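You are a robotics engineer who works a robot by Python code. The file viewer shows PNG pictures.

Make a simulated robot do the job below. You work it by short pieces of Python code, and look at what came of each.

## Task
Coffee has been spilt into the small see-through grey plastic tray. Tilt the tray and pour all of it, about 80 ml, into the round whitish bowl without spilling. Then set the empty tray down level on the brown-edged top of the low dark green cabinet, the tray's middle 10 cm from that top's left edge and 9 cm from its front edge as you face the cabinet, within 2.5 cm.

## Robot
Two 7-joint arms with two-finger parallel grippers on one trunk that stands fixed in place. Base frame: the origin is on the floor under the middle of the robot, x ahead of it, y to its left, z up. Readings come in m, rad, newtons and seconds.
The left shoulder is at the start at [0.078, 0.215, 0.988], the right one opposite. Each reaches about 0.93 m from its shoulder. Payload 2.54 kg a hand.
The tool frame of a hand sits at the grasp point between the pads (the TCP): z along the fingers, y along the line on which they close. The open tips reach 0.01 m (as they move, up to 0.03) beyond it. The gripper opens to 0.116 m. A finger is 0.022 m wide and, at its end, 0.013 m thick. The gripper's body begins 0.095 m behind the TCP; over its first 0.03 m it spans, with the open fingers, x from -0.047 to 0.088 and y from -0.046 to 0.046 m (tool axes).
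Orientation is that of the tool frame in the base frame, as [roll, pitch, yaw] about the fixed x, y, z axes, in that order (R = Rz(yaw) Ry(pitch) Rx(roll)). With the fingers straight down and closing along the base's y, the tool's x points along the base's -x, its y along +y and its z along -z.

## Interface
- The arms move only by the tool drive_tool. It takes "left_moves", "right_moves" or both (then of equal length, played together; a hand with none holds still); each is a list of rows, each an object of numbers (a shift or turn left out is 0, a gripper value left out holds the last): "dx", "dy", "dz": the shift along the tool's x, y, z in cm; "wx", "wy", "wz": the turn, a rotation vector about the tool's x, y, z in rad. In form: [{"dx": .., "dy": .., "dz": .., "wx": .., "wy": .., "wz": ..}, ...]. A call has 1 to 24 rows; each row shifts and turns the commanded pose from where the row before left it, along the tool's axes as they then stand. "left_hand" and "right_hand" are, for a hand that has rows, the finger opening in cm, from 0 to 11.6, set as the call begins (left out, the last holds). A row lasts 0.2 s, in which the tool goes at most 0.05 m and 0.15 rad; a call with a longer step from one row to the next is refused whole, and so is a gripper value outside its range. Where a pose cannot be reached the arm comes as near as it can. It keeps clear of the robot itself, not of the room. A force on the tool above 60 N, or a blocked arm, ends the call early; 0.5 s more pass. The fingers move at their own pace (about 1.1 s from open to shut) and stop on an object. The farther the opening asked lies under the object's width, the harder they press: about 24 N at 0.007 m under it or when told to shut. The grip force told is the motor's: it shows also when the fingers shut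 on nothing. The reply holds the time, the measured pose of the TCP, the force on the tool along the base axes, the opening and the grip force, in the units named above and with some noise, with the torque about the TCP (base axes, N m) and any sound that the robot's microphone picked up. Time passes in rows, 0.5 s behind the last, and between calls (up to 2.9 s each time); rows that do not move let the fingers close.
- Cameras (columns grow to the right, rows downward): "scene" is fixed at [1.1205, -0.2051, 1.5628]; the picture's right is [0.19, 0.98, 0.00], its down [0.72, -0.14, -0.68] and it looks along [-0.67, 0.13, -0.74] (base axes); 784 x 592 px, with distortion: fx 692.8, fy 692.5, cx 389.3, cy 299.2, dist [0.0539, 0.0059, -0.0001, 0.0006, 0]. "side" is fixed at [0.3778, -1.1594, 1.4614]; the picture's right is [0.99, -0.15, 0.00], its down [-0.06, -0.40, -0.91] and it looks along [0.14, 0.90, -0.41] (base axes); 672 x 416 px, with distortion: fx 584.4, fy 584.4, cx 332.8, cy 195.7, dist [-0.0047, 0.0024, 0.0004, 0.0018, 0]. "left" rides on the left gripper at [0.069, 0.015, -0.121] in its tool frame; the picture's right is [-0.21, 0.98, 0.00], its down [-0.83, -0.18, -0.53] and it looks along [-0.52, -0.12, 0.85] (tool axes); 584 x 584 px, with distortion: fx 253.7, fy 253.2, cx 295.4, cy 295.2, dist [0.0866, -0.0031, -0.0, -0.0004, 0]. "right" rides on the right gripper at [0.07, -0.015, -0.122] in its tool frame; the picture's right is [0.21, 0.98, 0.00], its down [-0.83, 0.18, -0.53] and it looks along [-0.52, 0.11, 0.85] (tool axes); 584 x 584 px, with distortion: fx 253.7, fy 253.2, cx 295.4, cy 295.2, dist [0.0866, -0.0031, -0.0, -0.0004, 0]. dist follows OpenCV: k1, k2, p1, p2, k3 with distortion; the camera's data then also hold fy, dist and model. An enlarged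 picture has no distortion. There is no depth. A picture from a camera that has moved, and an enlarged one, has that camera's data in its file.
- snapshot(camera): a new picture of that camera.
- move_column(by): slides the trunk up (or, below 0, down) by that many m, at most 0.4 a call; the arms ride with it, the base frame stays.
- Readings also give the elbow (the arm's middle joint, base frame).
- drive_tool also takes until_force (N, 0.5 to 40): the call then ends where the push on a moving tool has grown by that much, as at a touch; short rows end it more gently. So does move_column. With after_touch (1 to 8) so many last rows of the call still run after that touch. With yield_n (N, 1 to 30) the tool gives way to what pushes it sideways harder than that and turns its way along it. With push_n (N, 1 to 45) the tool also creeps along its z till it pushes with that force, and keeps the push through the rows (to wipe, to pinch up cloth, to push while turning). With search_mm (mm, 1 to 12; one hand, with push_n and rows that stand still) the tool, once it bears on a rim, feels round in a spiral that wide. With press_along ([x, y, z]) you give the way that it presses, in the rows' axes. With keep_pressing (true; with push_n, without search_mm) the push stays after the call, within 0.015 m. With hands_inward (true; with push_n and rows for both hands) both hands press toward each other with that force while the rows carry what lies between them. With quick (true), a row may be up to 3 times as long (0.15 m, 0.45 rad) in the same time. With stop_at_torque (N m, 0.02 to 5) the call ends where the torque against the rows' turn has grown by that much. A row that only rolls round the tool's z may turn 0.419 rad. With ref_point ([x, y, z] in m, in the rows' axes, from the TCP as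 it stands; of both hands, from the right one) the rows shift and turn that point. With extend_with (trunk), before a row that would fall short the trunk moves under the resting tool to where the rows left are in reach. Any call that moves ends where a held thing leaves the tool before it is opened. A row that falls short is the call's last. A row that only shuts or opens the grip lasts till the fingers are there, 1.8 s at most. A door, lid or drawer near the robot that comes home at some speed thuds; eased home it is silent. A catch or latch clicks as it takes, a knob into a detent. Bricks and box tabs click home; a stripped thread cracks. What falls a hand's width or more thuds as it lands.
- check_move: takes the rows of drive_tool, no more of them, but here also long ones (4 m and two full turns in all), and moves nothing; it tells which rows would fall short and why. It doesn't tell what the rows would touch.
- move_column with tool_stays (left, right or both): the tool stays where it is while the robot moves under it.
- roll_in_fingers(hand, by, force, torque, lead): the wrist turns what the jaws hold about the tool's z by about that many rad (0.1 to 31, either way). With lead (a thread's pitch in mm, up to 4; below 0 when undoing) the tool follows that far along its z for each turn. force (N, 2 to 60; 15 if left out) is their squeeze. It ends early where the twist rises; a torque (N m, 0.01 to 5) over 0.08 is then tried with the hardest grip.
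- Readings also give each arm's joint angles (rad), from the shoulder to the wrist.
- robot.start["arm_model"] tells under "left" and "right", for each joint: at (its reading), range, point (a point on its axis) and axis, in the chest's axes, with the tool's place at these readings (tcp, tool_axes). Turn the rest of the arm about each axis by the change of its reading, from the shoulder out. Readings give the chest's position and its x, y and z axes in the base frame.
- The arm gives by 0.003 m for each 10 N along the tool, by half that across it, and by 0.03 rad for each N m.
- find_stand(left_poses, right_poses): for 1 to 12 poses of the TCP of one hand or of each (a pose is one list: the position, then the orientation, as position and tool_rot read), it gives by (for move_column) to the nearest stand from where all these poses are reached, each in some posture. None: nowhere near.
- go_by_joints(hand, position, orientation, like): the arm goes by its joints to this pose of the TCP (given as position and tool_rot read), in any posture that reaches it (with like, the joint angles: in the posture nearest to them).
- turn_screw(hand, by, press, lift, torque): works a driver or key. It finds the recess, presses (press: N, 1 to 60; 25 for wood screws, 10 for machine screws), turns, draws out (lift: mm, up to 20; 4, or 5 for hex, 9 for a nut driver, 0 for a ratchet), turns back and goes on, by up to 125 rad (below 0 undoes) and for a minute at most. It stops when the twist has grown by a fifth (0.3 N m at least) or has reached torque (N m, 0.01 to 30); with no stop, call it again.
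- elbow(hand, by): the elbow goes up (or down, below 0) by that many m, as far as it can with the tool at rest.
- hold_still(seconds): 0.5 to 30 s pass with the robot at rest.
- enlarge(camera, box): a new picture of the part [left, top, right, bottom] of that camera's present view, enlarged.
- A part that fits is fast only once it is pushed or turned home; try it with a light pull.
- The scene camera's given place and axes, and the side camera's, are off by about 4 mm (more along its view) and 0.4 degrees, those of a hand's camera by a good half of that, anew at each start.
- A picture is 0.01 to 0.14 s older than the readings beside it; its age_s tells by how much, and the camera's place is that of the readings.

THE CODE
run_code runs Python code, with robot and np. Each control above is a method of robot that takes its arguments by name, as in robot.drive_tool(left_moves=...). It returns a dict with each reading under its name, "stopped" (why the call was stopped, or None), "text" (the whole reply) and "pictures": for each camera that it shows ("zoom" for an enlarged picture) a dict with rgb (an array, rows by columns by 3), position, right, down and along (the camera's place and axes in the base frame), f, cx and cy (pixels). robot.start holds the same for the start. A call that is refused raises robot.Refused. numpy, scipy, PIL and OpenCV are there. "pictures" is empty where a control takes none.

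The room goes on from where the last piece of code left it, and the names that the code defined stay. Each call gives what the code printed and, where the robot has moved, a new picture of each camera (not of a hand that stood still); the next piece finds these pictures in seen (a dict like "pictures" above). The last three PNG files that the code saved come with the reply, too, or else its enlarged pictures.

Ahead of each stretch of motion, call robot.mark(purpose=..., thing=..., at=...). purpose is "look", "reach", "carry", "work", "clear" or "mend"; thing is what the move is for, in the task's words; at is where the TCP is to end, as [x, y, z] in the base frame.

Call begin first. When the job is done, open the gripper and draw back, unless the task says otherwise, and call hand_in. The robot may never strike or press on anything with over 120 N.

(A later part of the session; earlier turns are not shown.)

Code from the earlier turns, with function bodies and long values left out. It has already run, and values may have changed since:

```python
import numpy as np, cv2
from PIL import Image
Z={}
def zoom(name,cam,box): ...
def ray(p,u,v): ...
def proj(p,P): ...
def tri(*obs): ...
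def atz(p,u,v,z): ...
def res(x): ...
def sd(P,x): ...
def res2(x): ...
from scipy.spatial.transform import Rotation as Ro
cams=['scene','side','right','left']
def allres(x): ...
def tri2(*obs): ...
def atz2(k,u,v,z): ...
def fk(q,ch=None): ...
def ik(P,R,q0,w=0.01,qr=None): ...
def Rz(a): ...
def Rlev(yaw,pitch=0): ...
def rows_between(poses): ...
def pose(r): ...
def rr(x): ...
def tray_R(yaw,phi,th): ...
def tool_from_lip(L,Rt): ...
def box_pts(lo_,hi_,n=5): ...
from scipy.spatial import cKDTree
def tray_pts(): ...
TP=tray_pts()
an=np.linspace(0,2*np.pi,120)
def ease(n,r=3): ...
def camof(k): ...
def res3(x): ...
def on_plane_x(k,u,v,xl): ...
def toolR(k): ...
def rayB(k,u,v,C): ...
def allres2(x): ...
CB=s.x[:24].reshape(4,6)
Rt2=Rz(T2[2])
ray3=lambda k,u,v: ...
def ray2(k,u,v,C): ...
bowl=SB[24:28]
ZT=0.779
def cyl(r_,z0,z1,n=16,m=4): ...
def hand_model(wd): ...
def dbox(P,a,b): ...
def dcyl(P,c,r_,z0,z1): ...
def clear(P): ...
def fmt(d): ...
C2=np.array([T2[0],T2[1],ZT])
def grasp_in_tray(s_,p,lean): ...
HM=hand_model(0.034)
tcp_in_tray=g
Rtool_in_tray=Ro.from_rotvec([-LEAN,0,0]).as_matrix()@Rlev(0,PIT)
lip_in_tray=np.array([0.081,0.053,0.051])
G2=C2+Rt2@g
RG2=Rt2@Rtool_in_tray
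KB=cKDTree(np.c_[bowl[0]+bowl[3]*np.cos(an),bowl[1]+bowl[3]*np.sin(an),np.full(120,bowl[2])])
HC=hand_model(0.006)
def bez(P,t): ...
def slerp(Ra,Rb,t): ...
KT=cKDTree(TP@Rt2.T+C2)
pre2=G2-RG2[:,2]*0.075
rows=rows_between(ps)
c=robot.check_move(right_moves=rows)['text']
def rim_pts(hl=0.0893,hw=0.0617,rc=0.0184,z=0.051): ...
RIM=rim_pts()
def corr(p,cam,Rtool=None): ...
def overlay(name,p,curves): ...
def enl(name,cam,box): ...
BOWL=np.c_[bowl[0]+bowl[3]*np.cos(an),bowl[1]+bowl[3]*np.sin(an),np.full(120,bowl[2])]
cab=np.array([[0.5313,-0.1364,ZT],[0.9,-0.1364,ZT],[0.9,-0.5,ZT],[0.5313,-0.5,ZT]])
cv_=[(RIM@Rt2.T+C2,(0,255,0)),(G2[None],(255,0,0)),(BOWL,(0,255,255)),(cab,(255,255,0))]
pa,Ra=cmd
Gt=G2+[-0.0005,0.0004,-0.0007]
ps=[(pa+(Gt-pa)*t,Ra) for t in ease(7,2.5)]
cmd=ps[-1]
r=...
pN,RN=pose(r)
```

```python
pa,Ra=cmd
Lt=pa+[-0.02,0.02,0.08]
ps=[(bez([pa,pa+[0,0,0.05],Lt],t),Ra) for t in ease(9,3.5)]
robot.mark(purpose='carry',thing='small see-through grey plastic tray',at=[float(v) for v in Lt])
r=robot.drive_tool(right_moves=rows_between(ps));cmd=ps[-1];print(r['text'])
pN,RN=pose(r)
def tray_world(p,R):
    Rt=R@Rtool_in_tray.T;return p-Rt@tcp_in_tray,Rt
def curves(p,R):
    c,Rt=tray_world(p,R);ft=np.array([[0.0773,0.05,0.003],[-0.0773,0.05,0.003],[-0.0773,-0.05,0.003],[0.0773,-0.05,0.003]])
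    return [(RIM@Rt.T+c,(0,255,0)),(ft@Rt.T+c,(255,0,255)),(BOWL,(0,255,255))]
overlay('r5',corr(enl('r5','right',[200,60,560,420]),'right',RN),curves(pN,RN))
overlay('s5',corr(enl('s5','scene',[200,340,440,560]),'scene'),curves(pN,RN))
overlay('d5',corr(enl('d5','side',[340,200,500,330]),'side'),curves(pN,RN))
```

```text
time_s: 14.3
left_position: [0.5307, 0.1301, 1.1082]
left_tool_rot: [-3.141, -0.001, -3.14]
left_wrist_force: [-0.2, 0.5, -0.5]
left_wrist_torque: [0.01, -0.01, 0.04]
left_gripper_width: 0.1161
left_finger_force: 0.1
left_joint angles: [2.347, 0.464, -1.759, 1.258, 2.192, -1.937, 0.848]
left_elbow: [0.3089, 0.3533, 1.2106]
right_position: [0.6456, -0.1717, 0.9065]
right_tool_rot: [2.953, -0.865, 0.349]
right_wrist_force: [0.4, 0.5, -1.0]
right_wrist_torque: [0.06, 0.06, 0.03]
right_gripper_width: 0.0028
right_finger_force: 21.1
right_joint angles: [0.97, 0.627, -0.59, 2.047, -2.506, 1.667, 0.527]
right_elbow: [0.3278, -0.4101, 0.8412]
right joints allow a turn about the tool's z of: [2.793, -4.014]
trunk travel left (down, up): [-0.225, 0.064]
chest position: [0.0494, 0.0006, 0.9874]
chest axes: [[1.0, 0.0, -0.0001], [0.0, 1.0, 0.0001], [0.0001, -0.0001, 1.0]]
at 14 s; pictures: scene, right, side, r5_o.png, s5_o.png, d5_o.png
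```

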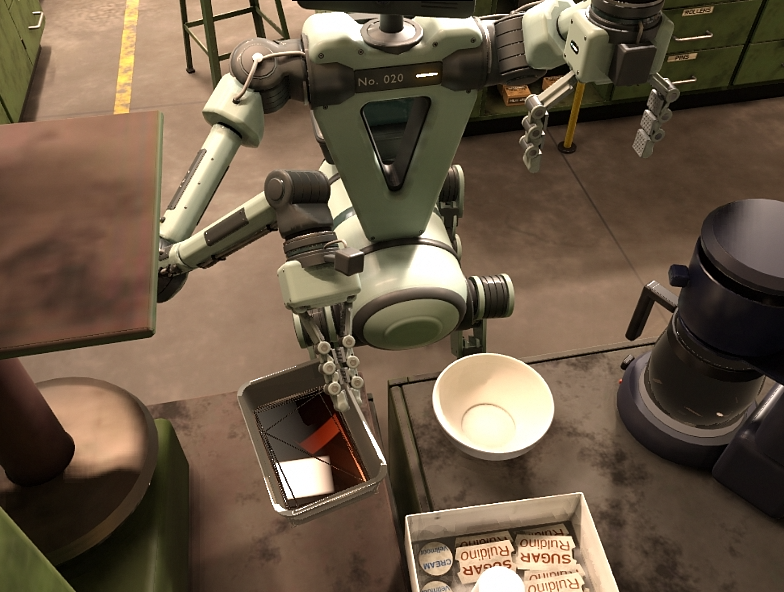

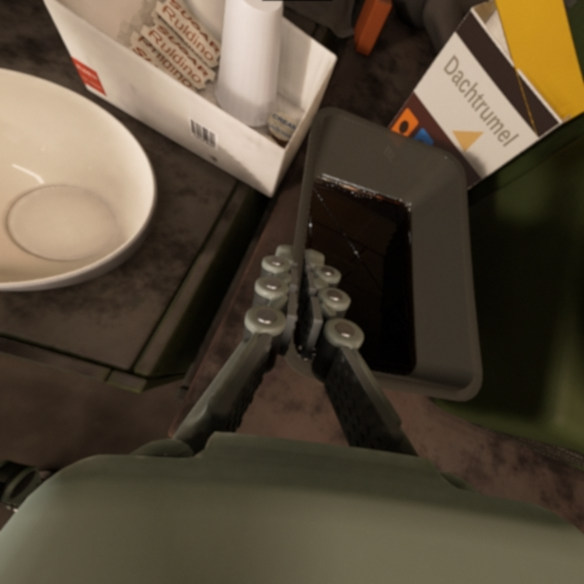

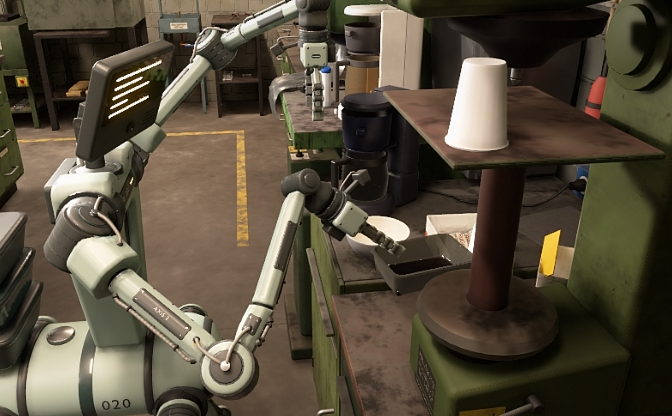

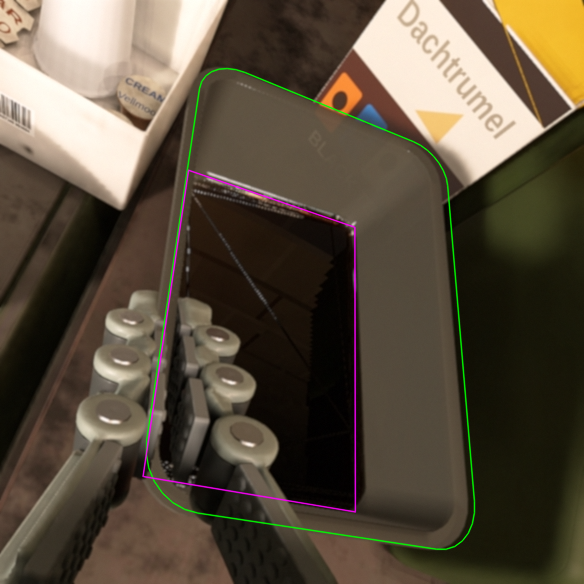

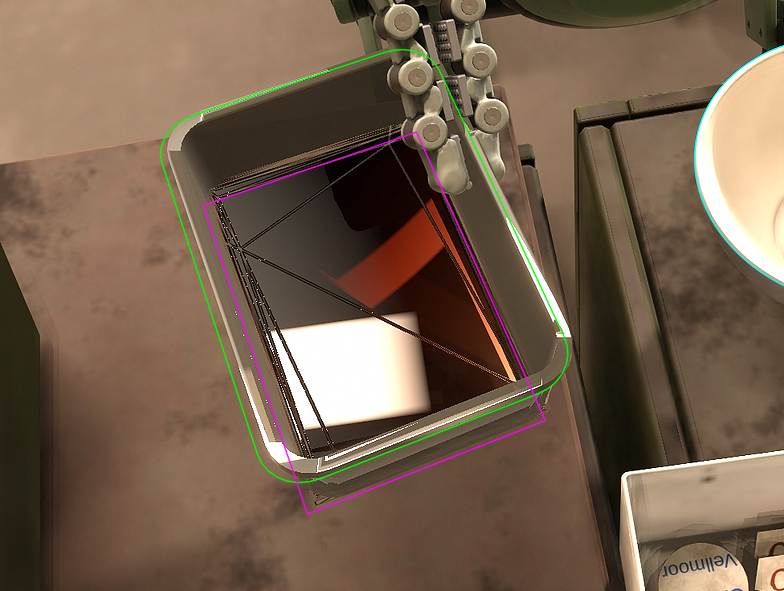

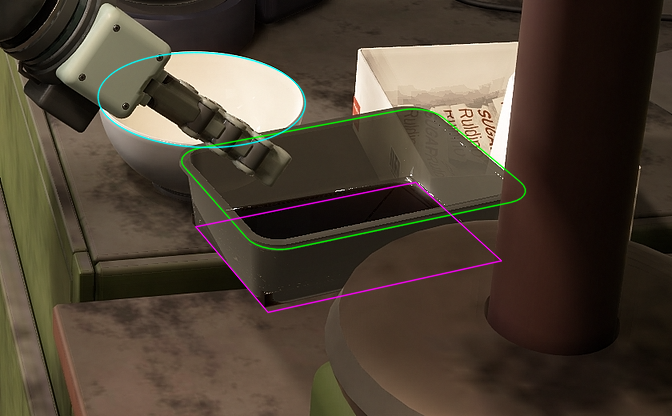

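```python
tcp_in_tray=tcp_in_tray+[0,-0.0015,0]
PH=np.radians(46)
def pour_pose(th,dz=0):
    yw=np.radians(55+40*th/102);Rt=tray_R(yw,PH,np.radians(th));d=yw+PH
    off=np.interp(th,[0,50,102],[-0.010,-0.008,0.0])
    z=np.interp(th,THS,ZS)+dz
    L=np.array([bowl[0]+off*np.cos(d),bowl[1]+off*np.sin(d),z])
    return tool_from_lip(L,Rt)
def body(p,R):
    c,Rt=tray_world(p,R);return TP@Rt.T+c,HC@R.T+p
THS=[0,15,25,35,45,55,65,75,90,102];ZS=[0.922,0.905,0.895,0.886,0.878,0.872,0.867,0.864,0.862,0.862]
for th in THS:
    T,H=body(*pour_pose(th));print(th,'bowl %.1f %.1f'%(KB.query(T)[0].min()*100,KB.query(H)[0].min()*100),fmt(clear(np.vstack([T,H]))))
pa,Ra=cmd;ca,Rta=tray_world(pa,Ra);La=ca+Rta@lip_in_tray;ya=np.arctan2(Rta[1,0],Rta[0,0])
TH1=24;pe,Re=pour_pose(TH1);ce,Rte=tray_world(pe,Re);Le=ce+Rte@lip_in_tray;ye=np.radians(55+40*TH1/102)
sm=lambda t:(lambda u:u*u*(3-2*u))(np.clip(t,0,1))
N=20;ps=[]
for i in range(N+1):
    t=i/N;u=sm(t/0.85);v=sm((t-0.3)/0.7)
    Rt=tray_R(ya+(ye-ya)*sm(t/0.95),PH,np.radians(TH1*v))
    L=La+(Le-La)*u;L[2]=La[2]+(0.924-La[2])*sm(t/0.3)+(Le[2]-0.924)*v
    ps.append(tool_from_lip(L,Rt))
print(ps[0][0]-pa,Ro.from_matrix(ps[0][1].T@Ra).as_rotvec());ps[0]=cmd
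for p,R in ps[::2]:
    T,H=body(p,R);print(p,'bowl %.1f'%(KB.query(T)[0].min()*100),fmt(clear(np.vstack([T,H]))))
rows=rows_between(ps)
c=robot.check_move(right_moves=rows)['text'];print(c)
full=[ps[i] for i in(0,5,10,15,20)]+[pour_pose(t) for t in(30,36,42,50,58,66,75,84,93,102)]
c2=robot.check_move(right_moves=rows_between(full))['text'];print(c2)
if c.startswith('every') and c2.startswith('every') and min(KB.query(body(p,R)[0])[0].min() for p,R in ps)>0.012:
    robot.mark(purpose='carry',thing='small see-through grey plastic tray',at=[float(v) for v in pe])
    r=robot.drive_tool(right_moves=rows);cmd=ps[-1];print(r['text'])
    pN,RN=pose(r);print('err',pN-cmd[0],Ro.from_matrix(RN@cmd[1].T).as_rotvec())
    overlay('r6',corr(enl('r6','right',[150,0,560,410]),'right',RN),curves(pN,RN))
    overlay('s6',corr(enl('s6','scene',[300,280,600,520]),'scene'),curves(pN,RN))
    overlay('l6',corr(enl('l6','left',[100,150,340,390]),'left'),curves(pN,RN))
```

```text
0 bowl 2.3 5.8 base 16.8 round 16.0 sq 13.6 box 4.3 coffee 17.8 left 16.0 top 9.2
15 bowl 1.8 6.0 base 17.4 round 16.5 sq 11.7 box 3.8 coffee 17.7 left 14.0 top 7.7
25 bowl 1.6 6.0 base 18.2 round 16.9 sq 11.8 box 3.8 coffee 17.8 left 12.8 top 7.1
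35 bowl 1.4 6.0 base 19.9 round 17.9 sq 13.2 box 4.2 coffee 17.8 left 11.6 top 6.6
45 bowl 1.4 5.9 base 21.8 round 19.5 sq 15.5 box 4.7 coffee 17.9 left 10.0 top 6.4
55 bowl 1.5 6.0 base 22.7 round 21.7 sq 18.6 box 5.3 coffee 17.7 left 9.0 top 6.5
65 bowl 1.8 6.0 base 23.9 round 23.3 sq 21.6 box 6.0 coffee 16.6 left 9.4 top 6.8
75 bowl 2.1 6.2 base 25.3 round 24.4 sq 24.3 box 6.8 coffee 14.7 left 9.5 top 7.3
90 bowl 2.7 6.5 base 27.4 round 26.3 sq 28.4 box 8.0 coffee 12.0 left 10.4 top 7.1
102 bowl 3.6 6.7 base 29.0 round 28.0 sq 30.8 box 8.9 coffee 10.2 left 9.0 top 7.1
[0. 0. 0.] [-0. -0. -0.]
[ 0.643  -0.1722  0.9062] bowl 10.4 base 7.7 round 7.9 sq 17.4 box 3.3 coffee 32.5 left 19.3 top 7.9
[ 0.6398 -0.1698  0.91  ] bowl 10.0 base 8.0 round 8.2 sq 17.2 box 3.3 coffee 32.5 left 19.1 top 8.3
[ 0.6318 -0.1635  0.9171] bowl 8.8 base 8.6 round 9.0 sq 16.7 box 4.0 coffee 31.1 left 18.7 top 9.0
[ 0.6217 -0.1543  0.9209] bowl 6.8 base 9.5 round 9.9 sq 16.3 box 4.4 coffee 28.7 left 18.4 top 9.4
[ 0.6118 -0.1433  0.9213] bowl 4.2 base 10.8 round 10.7 sq 15.7 box 4.1 coffee 25.8 left 17.7 top 9.3
[ 0.6041 -0.1313  0.9221] bowl 2.1 base 12.6 round 12.0 sq 14.7 box 3.2 coffee 23.1 left 16.5 top 8.9
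[ 0.5994 -0.1192  0.9233] bowl 1.7 base 14.5 round 13.6 sq 13.4 box 3.4 coffee 20.6 left 15.2 top 8.4
[ 0.5979 -0.1087  0.9245] bowl 1.7 base 16.2 round 15.4 sq 12.6 box 3.7 coffee 18.8 left 14.0 top 7.9
[ 0.5996 -0.1026  0.9255] bowl 1.8 base 17.5 round 16.5 sq 11.9 box 3.9 coffee 17.9 left 13.2 top 7.5
[ 0.6036 -0.1029  0.9261] bowl 1.6 base 18.0 round 16.7 sq 11.5 box 3.8 coffee 17.8 left 13.1 top 7.2
[ 0.6041 -0.1027  0.9263] bowl 1.6 base 18.1 round 16.8 sq 11.7 box 3.8 coffee 17.8 left 12.9 top 7.1
every row is in reach
every row is in reach
time_s: 18.5
left_position: [0.5307, 0.1301, 1.1082]
left_tool_rot: [-3.141, -0.001, -3.14]
left_wrist_force: [0.5, 0.3, -0.3]
left_wrist_torque: [0.01, -0.02, 0.01]
left_gripper_width: 0.1161
left_finger_force: 0.2
left_joint angles: [2.347, 0.464, -1.759, 1.26, 2.192, -1.937, 0.848]
left_elbow: [0.3089, 0.3533, 1.2106]
right_position: [0.6052, -0.1034, 0.9264]
right_tool_rot: [2.663, -0.508, 1.454]
right_wrist_force: [0.8, -0.2, -2.8]
right_wrist_torque: [-0.07, 0.11, 0.02]
right_gripper_width: 0.0028
right_finger_force: 20.9
right_joint angles: [1.161, 0.63, -0.658, 1.929, -1.983, 1.655, -0.349]
right_elbow: [0.3487, -0.4148, 0.8867]
right joints allow a turn about the tool's z of: [3.491, -2.618]
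trunk travel left (down, up): [-0.225, 0.064]
chest position: [0.0494, 0.0006, 0.9874]
chest axes: [[1.0, 0.0, -0.0001], [0.0, 1.0, 0.0], [0.0001, 0.0, 1.0]]
err [ 0.0011 -0.0007  0.0001] [ 0.0008 -0.001  -0.0015]
at 19 s; pictures: scene, right, side, r6_o.png, s6_o.png, l6_o.png
```

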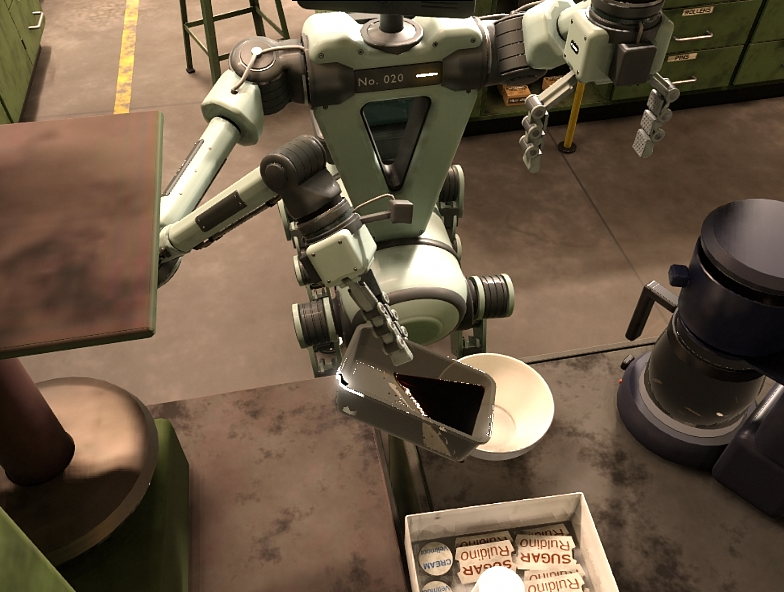

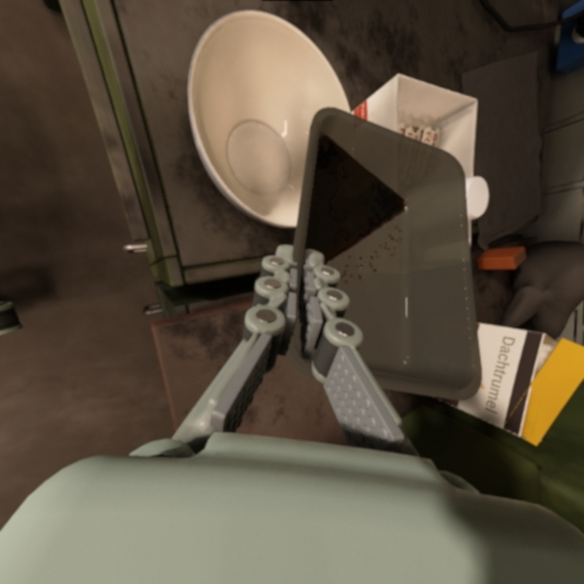

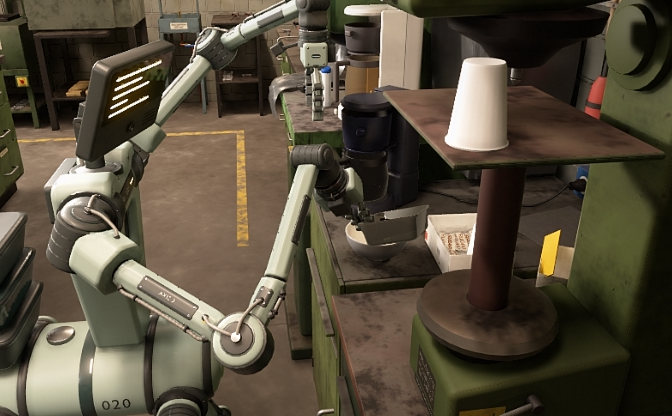

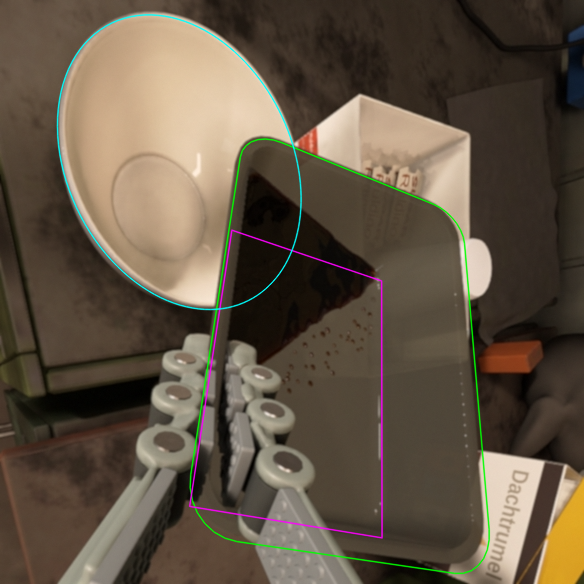

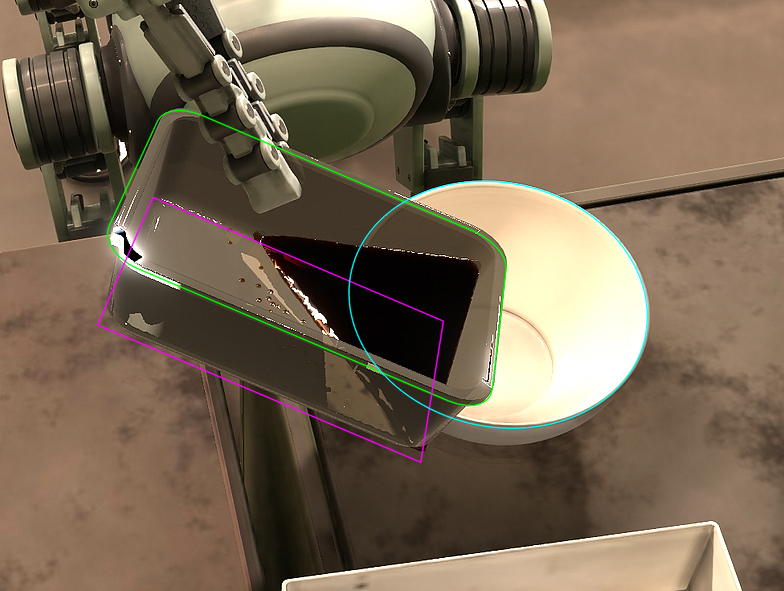

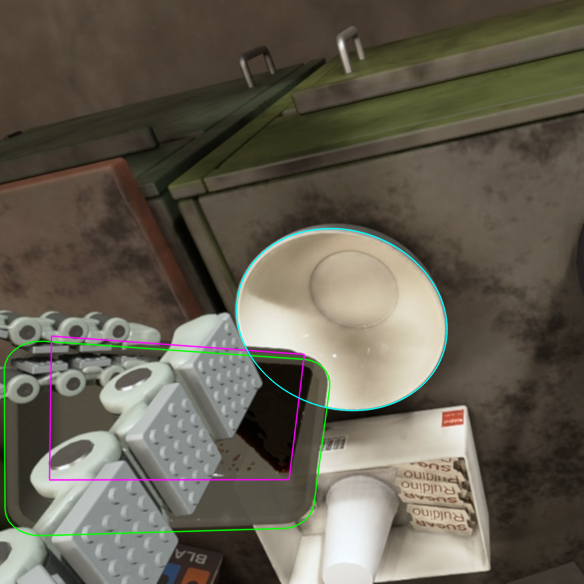

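```python
steps=[0.8,1.4,1.5,1.4,1.1,0.9,0.8,0.7,0.7,0.7,0.7,0.7,0.75,0.8,0.85,0.9,0.95,1.0,1.1,1.2,1.3,1.3,1.2,0.8]
ths=TH1+np.cumsum(steps);print(ths[-1])
ps=[cmd]+[pour_pose(t) for t in ths]
robot.mark(purpose='work',thing='coffee from the tray into the round whitish bowl',at=[float(v) for v in pour_pose(102)[0]])
r=robot.drive_tool(right_moves=rows_between(ps));cmd=ps[-1];TH2=ths[-1];print(r['text'])
pN,RN=pose(r);print('err',pN-cmd[0],Ro.from_matrix(RN@cmd[1].T).as_rotvec())
overlay('r7',corr(enl('r7','right',[100,0,510,410]),'right',RN),curves(pN,RN))
overlay('s7',corr(enl('s7','scene',[340,280,600,500]),'scene'),[])
overlay('l7',corr(enl('l7','left',[130,190,320,380]),'left'),[])
```

```text
47.55
time_s: 24.5
left_position: [0.5307, 0.1301, 1.1082]
left_tool_rot: [-3.141, 0.0, -3.14]
left_wrist_force: [0.8, 0.3, -0.1]
left_wrist_torque: [0.01, -0.04, -0.02]
left_gripper_width: 0.1161
left_finger_force: 0.0
left_joint angles: [2.347, 0.464, -1.758, 1.26, 2.192, -1.937, 0.848]
left_elbow: [0.3089, 0.3533, 1.2106]
right_position: [0.6137, -0.0943, 0.9344]
right_tool_rot: [2.479, -0.129, 1.674]
right_wrist_force: [-0.1, 0.4, -0.7]
right_wrist_torque: [-0.07, 0.06, -0.01]
right_gripper_width: 0.0028
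right_finger_force: 20.7
right_joint angles: [1.319, 0.581, -0.857, 1.936, -2.14, 1.744, -0.579]
right_elbow: [0.3729, -0.3952, 0.9257]
right joints allow a turn about the tool's z of: [3.84, -2.618]
trunk travel left (down, up): [-0.225, 0.064]
chest position: [0.0494, 0.0006, 0.9874]
chest axes: [[1.0, 0.0, -0.0001], [0.0, 1.0, 0.0], [0.0001, 0.0, 1.0]]
err [ 0.0007 -0.0012 -0.0001] [-0.0055 -0.0012 -0.0015]
at 25 s; pictures: scene, right, side, r7_o.png, s7_o.png, l7_o.png
```

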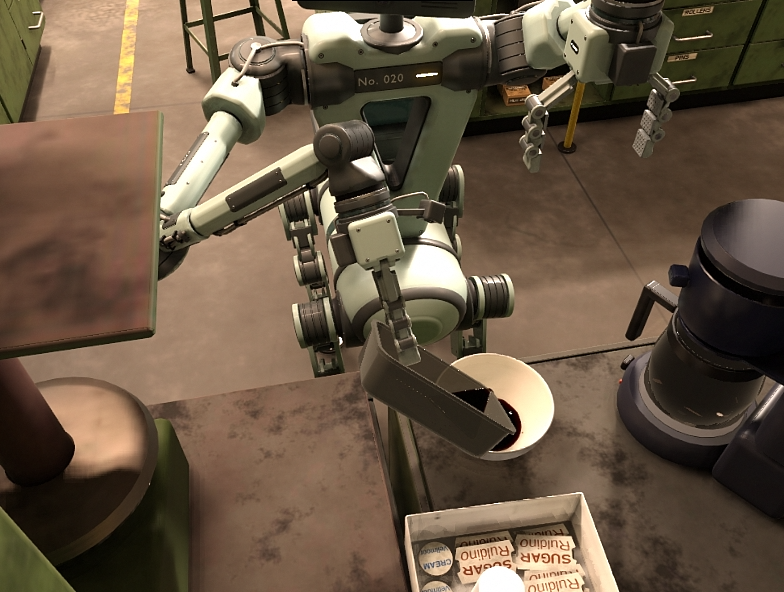

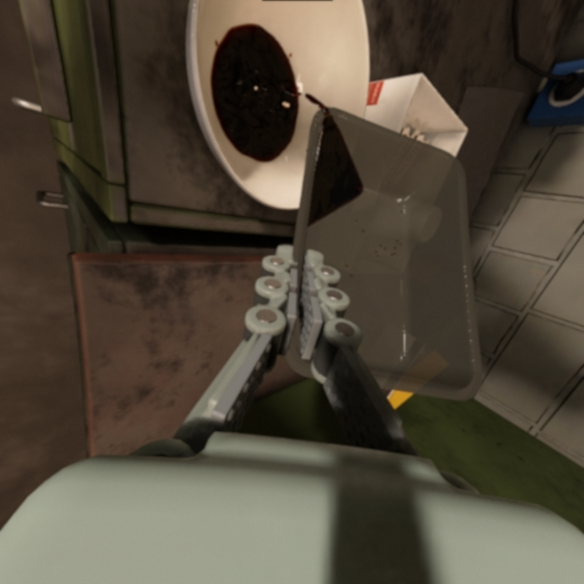

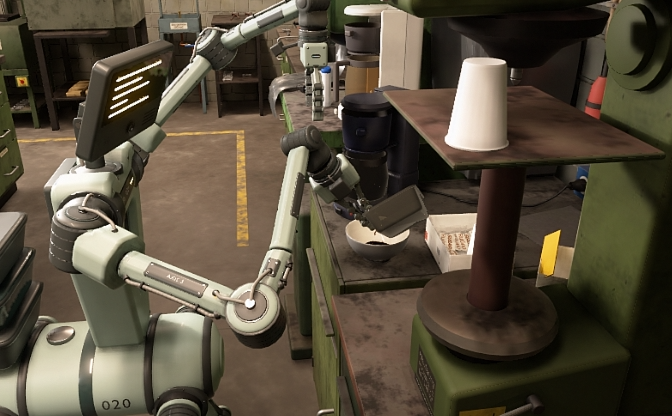

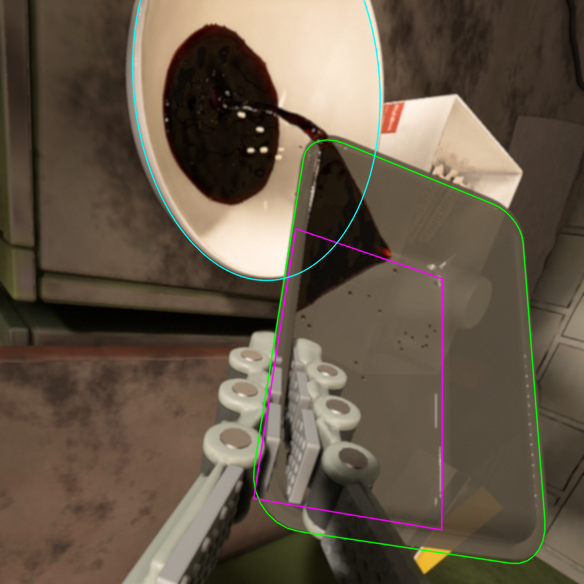

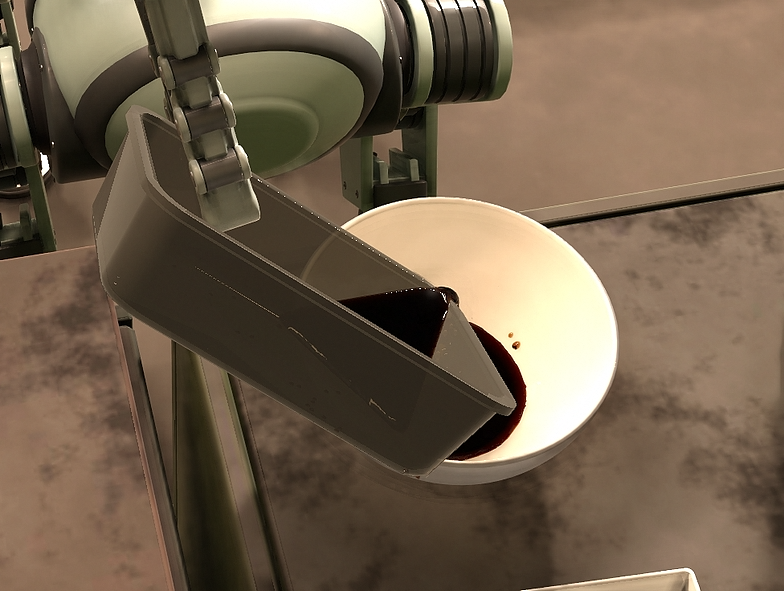

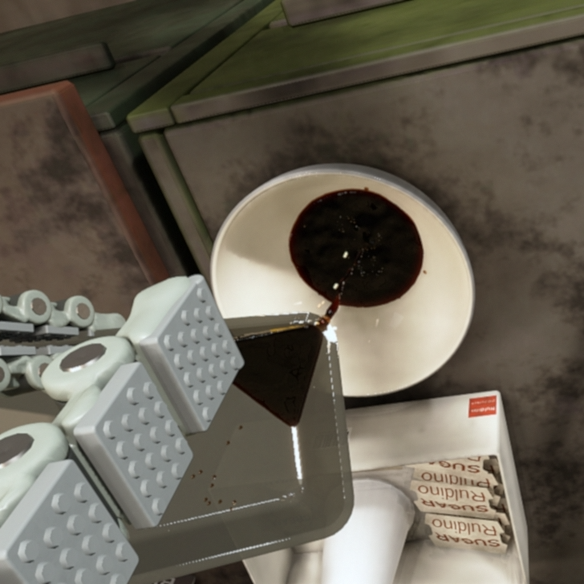

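```python
steps=np.array([0.7,1.1,1.3,1.5,1.7,1.9,2.1,2.3,2.6,2.9,3.2,3.5,3.7,3.9,4.0,4.0,4.0,3.8,3.0,2.0,1.0])
ths=TH2+np.cumsum(steps)*(102-TH2)/steps.sum()
ps=[cmd]+[pour_pose(t) for t in ths]
rows=rows_between(ps)+[{}]*3
c=robot.check_move(right_moves=rows)['text'];print(c)
if c.startswith('every'):
    robot.mark(purpose='work',thing='coffee from the tray into the round whitish bowl',at=[float(v) for v in ps[-1][0]])
    r=robot.drive_tool(right_moves=rows);cmd=ps[-1];print(r['text'])
    pN,RN=pose(r);print('err',pN-cmd[0],Ro.from_matrix(RN@cmd[1].T).as_rotvec())
    overlay('r8',corr(enl('r8','right',[100,0,510,410]),'right',RN),[])
    overlay('s8',corr(enl('s8','scene',[340,240,620,480]),'scene'),curves(pN,RN))
    overlay('l8',corr(enl('l8','left',[130,190,340,400]),'left'),[])
```

```text
every row is in reach
time_s: 33.2
left_position: [0.5306, 0.1301, 1.1082]
left_tool_rot: [-3.141, 0.0, -3.14]
left_wrist_force: [0.3, -0.7, -1.5]
left_mean force: [-0.21, 0.01, 0.24]
left_wrist_torque: [0.01, 0.0, -0.02]
left_gripper_width: 0.1161
left_finger_force: 0.0
left_joint angles: [2.347, 0.464, -1.758, 1.26, 2.192, -1.936, 0.848]
left_elbow: [0.3089, 0.3533, 1.2106]
right_position: [0.5935, -0.0543, 0.9416]
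right_tool_rot: [2.028, 0.722, 1.904]
right_wrist_force: [-0.4, -0.7, -0.3]
right_mean force: [-0.2, 0.05, -0.48]
right_wrist_torque: [-0.04, 0.01, 0.02]
right_gripper_width: 0.0028
right_finger_force: 21.5
right_joint angles: [1.543, 0.6, -1.436, 2.25, -2.754, 1.665, -0.857]
right_elbow: [0.3784, -0.3972, 0.9823]
right joints allow a turn about the tool's z of: [4.014, -3.142]
trunk travel left (down, up): [-0.225, 0.064]
chest position: [0.0493, 0.0006, 0.9876]
chest axes: [[1.0, 0.0, 0.0], [0.0, 1.0, 0.0], [0.0, 0.0, 1.0]]
err [ 0.0022 -0.0014 -0.0007] [ 0.     -0.0015  0.0024]
at 33 s; pictures: scene, right, side, r8_o.png, s8_o.png, l8_o.png
```

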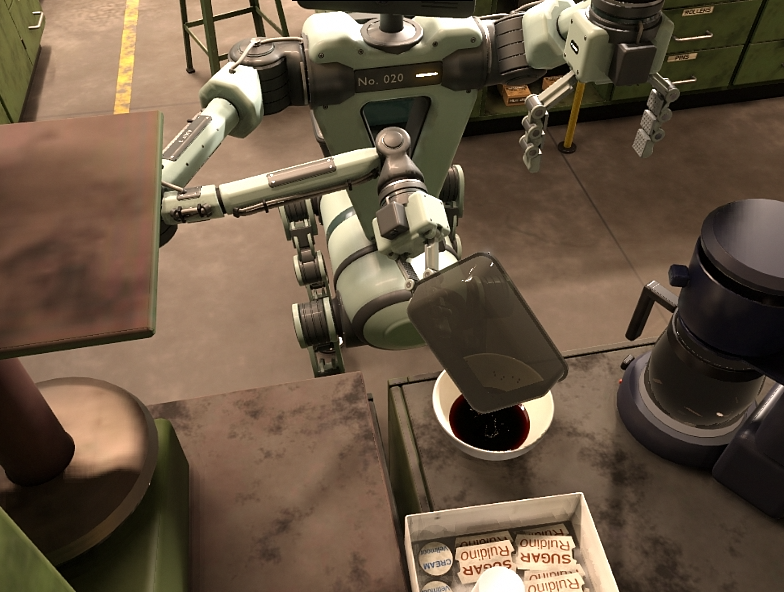

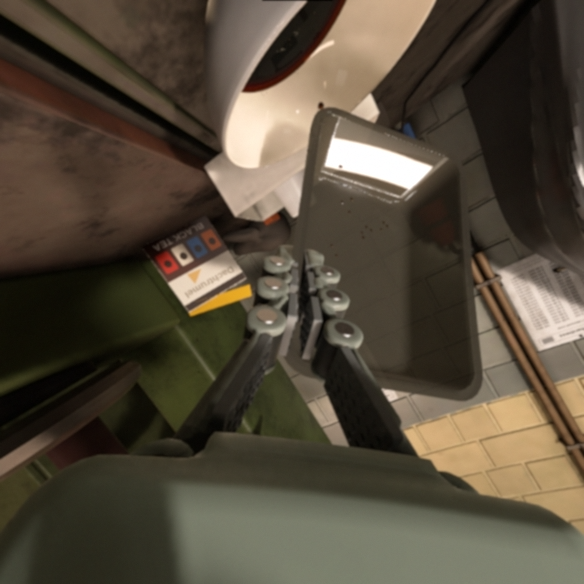

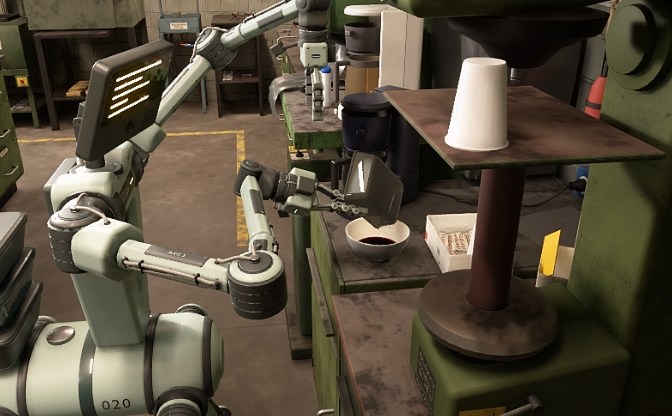

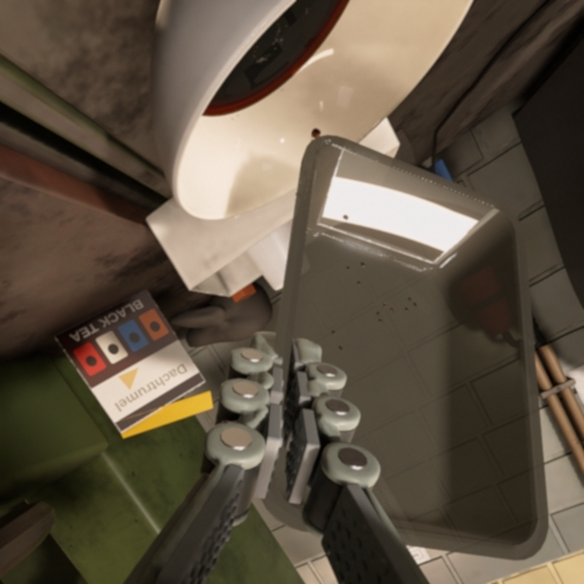

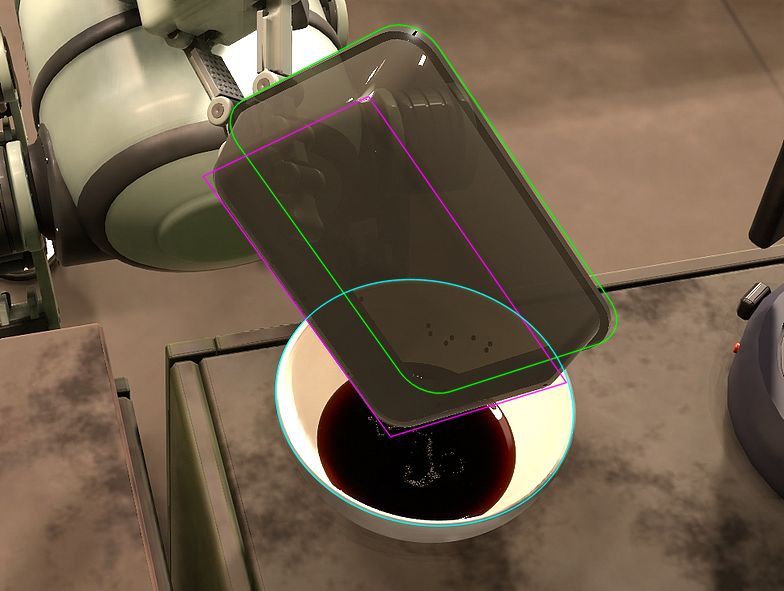

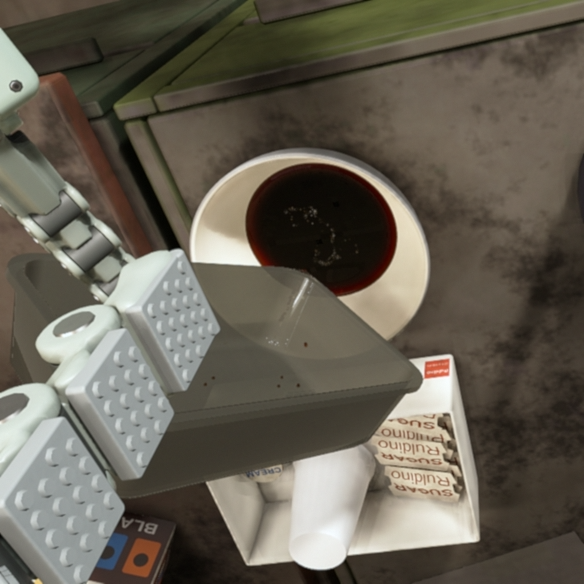

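```python
overlay('r9',enl('r9','right',[230,30,420,220]),[])
overlay('d9',enl('d9','side',[325,170,455,280]),[])
PY=np.radians(4);Pl=np.array([0.6225,-0.2345,ZT]);Rp=Rz(PY)
pa,Ra=cmd;ca,Rta=tray_world(pa,Ra);La=ca+Rta@lip_in_tray
Le=Pl+Rp@lip_in_tray+[0,0,0.012]
def back(t):
    th=102*(1-sm(t/0.8));yw=np.radians(95)+(PY-np.radians(95))*sm((t-0.05)/0.87)
    L=La+(Le-La)*sm((t-0.22)/0.7)
    L[2]=La[2]+(0.925-La[2])*sm((t-0.05)/0.45)+(Le[2]-0.925)*sm((t-0.6)/0.4)
    return tool_from_lip(L,tray_R(yw,PH,np.radians(th)))
tt=np.linspace(0,1,401);PS=[back(t) for t in tt]
ds=[max(np.linalg.norm(Ro.from_matrix(a[1].T@b[1]).as_rotvec())/0.15,np.linalg.norm(a[0]-b[0])/0.025,0.03) for a,b in zip(PS[:-1],PS[1:])]
S=np.r_[0,np.cumsum(ds)];print(S[-1])
ps=[back(t) for t in np.interp(ease(24,1.8)*S[-1],S,tt)];ps[0]=cmd
rows=rows_between(ps);print(max(np.linalg.norm([r_['wx'],r_['wy'],r_['wz']]) for r_ in rows))
for p,R in ps:
    T,H=body(p,R);print(p,'bowl %.1f %.1f'%(KB.query(T)[0].min()*100,KB.query(H)[0].min()*100),fmt(clear(np.vstack([T,H]))))
print(robot.check_move(right_moves=rows)['text'])
pf,Rf=ps[-1]
print(robot.check_move(right_moves=rows_between(ps[::2]+[(pf-[0,0,0.012],Rf),(pf-[0,0,0.012]-Rf[:,2]*0.04+[0,0,0.02],Rf),(pf-[0,0,0.012]-Rf[:,2]*0.06+[0,0,0.09],Rf)]))['text'])
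```

```text
19.14093444461076
0.12665027925589922
[ 0.5913 -0.0529  0.9423] bowl 3.6 6.7 base 29.0 round 28.0 sq 30.8 box 8.9 coffee 10.2 left 9.0 top 7.1
[ 0.5917 -0.0532  0.9424] bowl 3.6 6.7 base 29.0 round 27.9 sq 30.7 box 8.9 coffee 10.2 left 9.1 top 7.1
[ 0.5948 -0.0556  0.9447] bowl 3.5 6.8 base 28.5 round 27.4 sq 29.9 box 8.7 coffee 10.6 left 10.0 top 7.2
[ 0.5981 -0.0582  0.9525] bowl 3.5 7.4 base 28.0 round 26.7 sq 28.4 box 8.7 coffee 11.6 left 10.0 top 8.0
[ 0.6    -0.0605  0.96  ] bowl 3.7 8.1 base 27.6 round 26.2 sq 27.0 box 8.8 coffee 12.7 left 8.6 top 8.8
[ 0.601  -0.0635  0.9664] bowl 3.9 8.6 base 27.1 round 25.7 sq 25.6 box 8.9 coffee 14.0 left 8.0 top 9.6
[ 0.6015 -0.0689  0.9715] bowl 4.0 9.1 base 26.3 round 25.0 sq 24.1 box 9.0 coffee 15.6 left 7.8 top 10.3
[ 0.6015 -0.0762  0.9753] bowl 4.0 9.6 base 25.5 round 24.2 sq 22.6 box 9.1 coffee 17.4 left 6.7 top 10.5
[ 0.6007 -0.0846  0.9777] bowl 3.9 10.0 base 24.5 round 23.0 sq 21.1 box 9.1 coffee 18.8 left 6.1 top 10.6
[ 0.5993 -0.0937  0.9787] bowl 3.9 10.3 base 23.5 round 21.2 sq 19.6 box 9.1 coffee 19.5 left 6.2 top 10.7
[ 0.5973 -0.103   0.9783] bowl 3.9 10.6 base 22.4 round 19.0 sq 18.1 box 9.0 coffee 20.3 left 7.0 top 10.8
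[ 0.5947 -0.1124  0.9763] bowl 3.9 10.8 base 20.7 round 16.8 sq 17.0 box 8.8 coffee 21.1 left 8.2 top 10.7
[ 0.5916 -0.1216  0.9727] bowl 3.9 10.9 base 18.5 round 14.9 sq 16.0 box 8.5 coffee 22.0 left 9.2 top 10.6
[ 0.5882 -0.1303  0.9673] bowl 4.1 11.0 base 16.2 round 13.4 sq 15.4 box 8.2 coffee 23.0 left 10.4 top 10.5
[ 0.5847 -0.1384  0.9605] bowl 4.3 10.9 base 14.1 round 12.3 sq 15.1 box 8.0 coffee 24.2 left 11.7 top 10.2
[ 0.5813 -0.1458  0.9536] bowl 4.7 11.0 base 12.3 round 11.8 sq 15.4 box 8.2 coffee 25.4 left 13.2 top 10.0
[ 0.5783 -0.1525  0.9465] bowl 5.3 11.0 base 11.0 round 11.6 sq 15.9 box 8.7 coffee 26.7 left 14.6 top 9.8
[ 0.5759 -0.1586  0.9385] bowl 6.0 11.0 base 10.3 round 11.5 sq 17.0 box 9.1 coffee 28.1 left 15.9 top 9.6
[ 0.5744 -0.164   0.9267] bowl 6.8 10.8 base 10.1 round 11.0 sq 18.5 box 9.4 coffee 29.6 left 17.3 top 9.0
[ 0.5742 -0.1693  0.9103] bowl 7.9 10.5 base 9.5 round 10.1 sq 20.5 box 9.4 coffee 31.3 left 18.5 top 7.9
[ 0.5754 -0.1743  0.89  ] bowl 9.1 10.3 base 8.6 round 9.3 sq 22.4 box 9.0 coffee 33.1 left 19.6 top 6.2
[ 0.5773 -0.1785  0.8694] bowl 10.0 10.3 base 8.0 round 9.1 sq 23.9 box 8.6 coffee 34.0 left 20.4 top 4.2
[ 0.5786 -0.1807  0.8505] bowl 10.3 10.2 base 7.6 round 9.6 sq 25.4 box 8.4 coffee 34.0 left 21.1 top 2.4
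[ 0.5786 -0.1808  0.84  ] bowl 10.3 10.2 base 7.6 round 10.4 sq 26.3 box 8.4 coffee 34.0 left 21.5 top 1.3
[ 0.5786 -0.1808  0.8389] bowl 10.3 10.2 base 7.6 round 10.5 sq 26.4 box 8.4 coffee 34.0 left 21.6 top 1.2
every row is in reach
every row is in reach
at 33 s; pictures: scene, side, r9_o.png, d9_o.png
```

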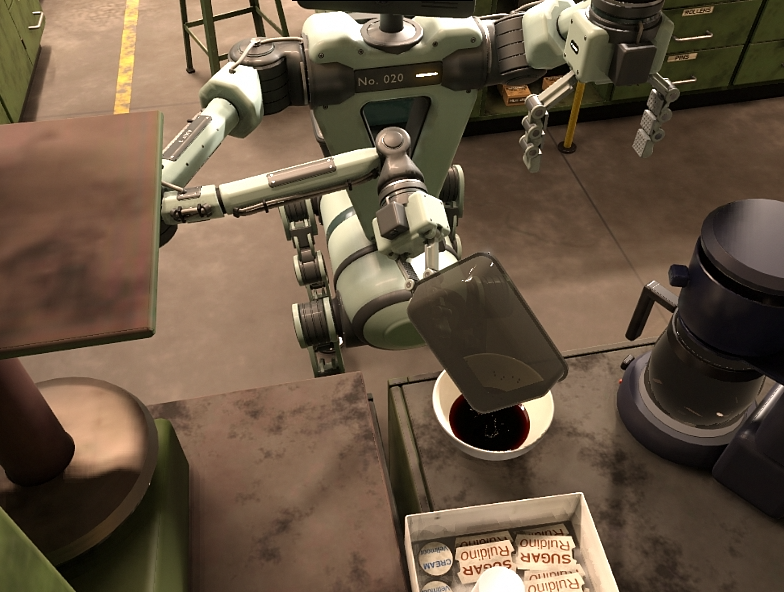

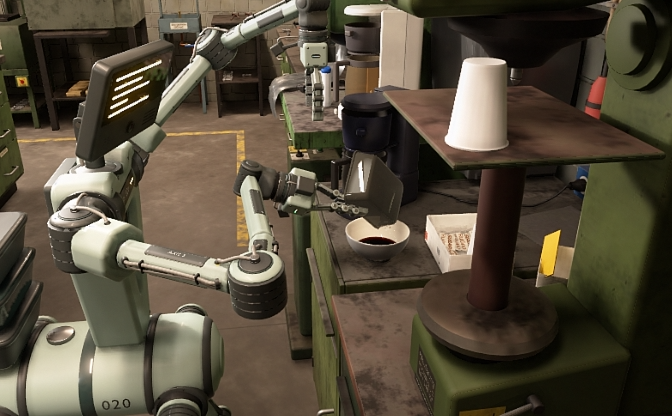

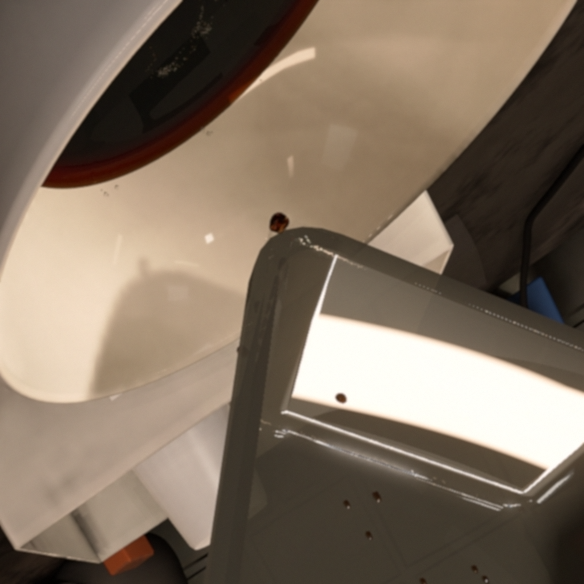

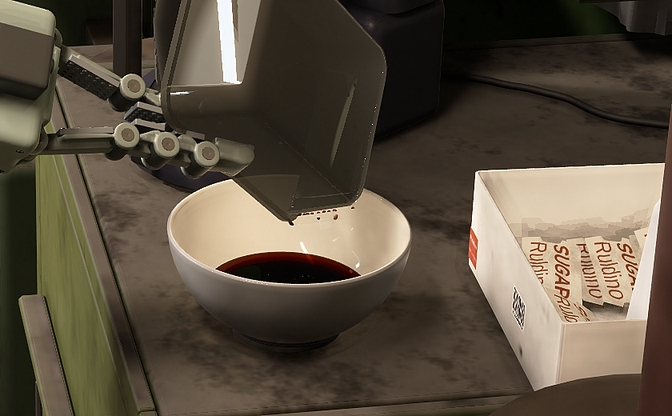

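```python
r=robot.hold_still(seconds=1.5)
overlay('r10',enl('r10','right',[230,30,420,220]),[])
robot.mark(purpose='carry',thing='small see-through grey plastic tray',at=[float(v) for v in pf-[0,0,0.012]])
r=robot.drive_tool(right_moves=rows);cmd=ps[-1];print(r['text'])
pN,RN=pose(r);print('err',pN-cmd[0],Ro.from_matrix(RN@cmd[1].T).as_rotvec(),tray_world(pN,RN))
overlay('r11',corr(enl('r11','right',[100,60,520,480]),'right',RN),curves(pN,RN)+[(cab,(255,255,0))])
overlay('d11',corr(enl('d11','side',[315,260,455,370]),'side'),curves(pN,RN)+[(cab,(255,255,0))])
```

```text
time_s: 39.8
left_position: [0.5306, 0.1302, 1.1083]
left_tool_rot: [-3.141, 0.0, -3.14]
left_wrist_force: [0.1, -0.6, -0.3]
left_wrist_torque: [-0.02, -0.03, -0.01]
left_gripper_width: 0.1161
left_finger_force: 0.1
left_joint angles: [2.346, 0.469, -1.761, 1.272, 2.19, -1.929, 0.852]
left_elbow: [0.3109, 0.3583, 1.2147]
right_position: [0.5809, -0.1804, 0.839]
right_tool_rot: [2.948, -0.865, 0.222]
right_wrist_force: [0.2, -0.5, -0.6]
right_wrist_torque: [0.01, 0.04, 0.01]
right_gripper_width: 0.0028
right_finger_force: 21.1
right_joint angles: [1.119, 0.925, -1.075, 2.286, -2.538, 1.546, 1.037]
right_elbow: [0.2839, -0.4823, 0.9016]
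right joints allow a turn about the tool's z of: [2.443, -4.712]
trunk travel left (down, up): [-0.225, 0.064]
chest position: [0.0481, -0.0006, 0.9921]
chest axes: [[1.0, 0.0, -0.0001], [0.0, 1.0, 0.0], [0.0001, 0.0, 1.0]]
err [0.0023 0.0004 0.0001] [-0.0028 -0.0018  0.0043] (array([ 0.6251, -0.234 ,  0.7913]), array([[ 0.9973, -0.074 , -0.0018],
       [ 0.074 ,  0.9973,  0.0028],
       [ 0.0016, -0.0029,  1.    ]]))
at 40 s; pictures: scene, right, side, r10_o.png, r11_o.png, d11_o.png
```

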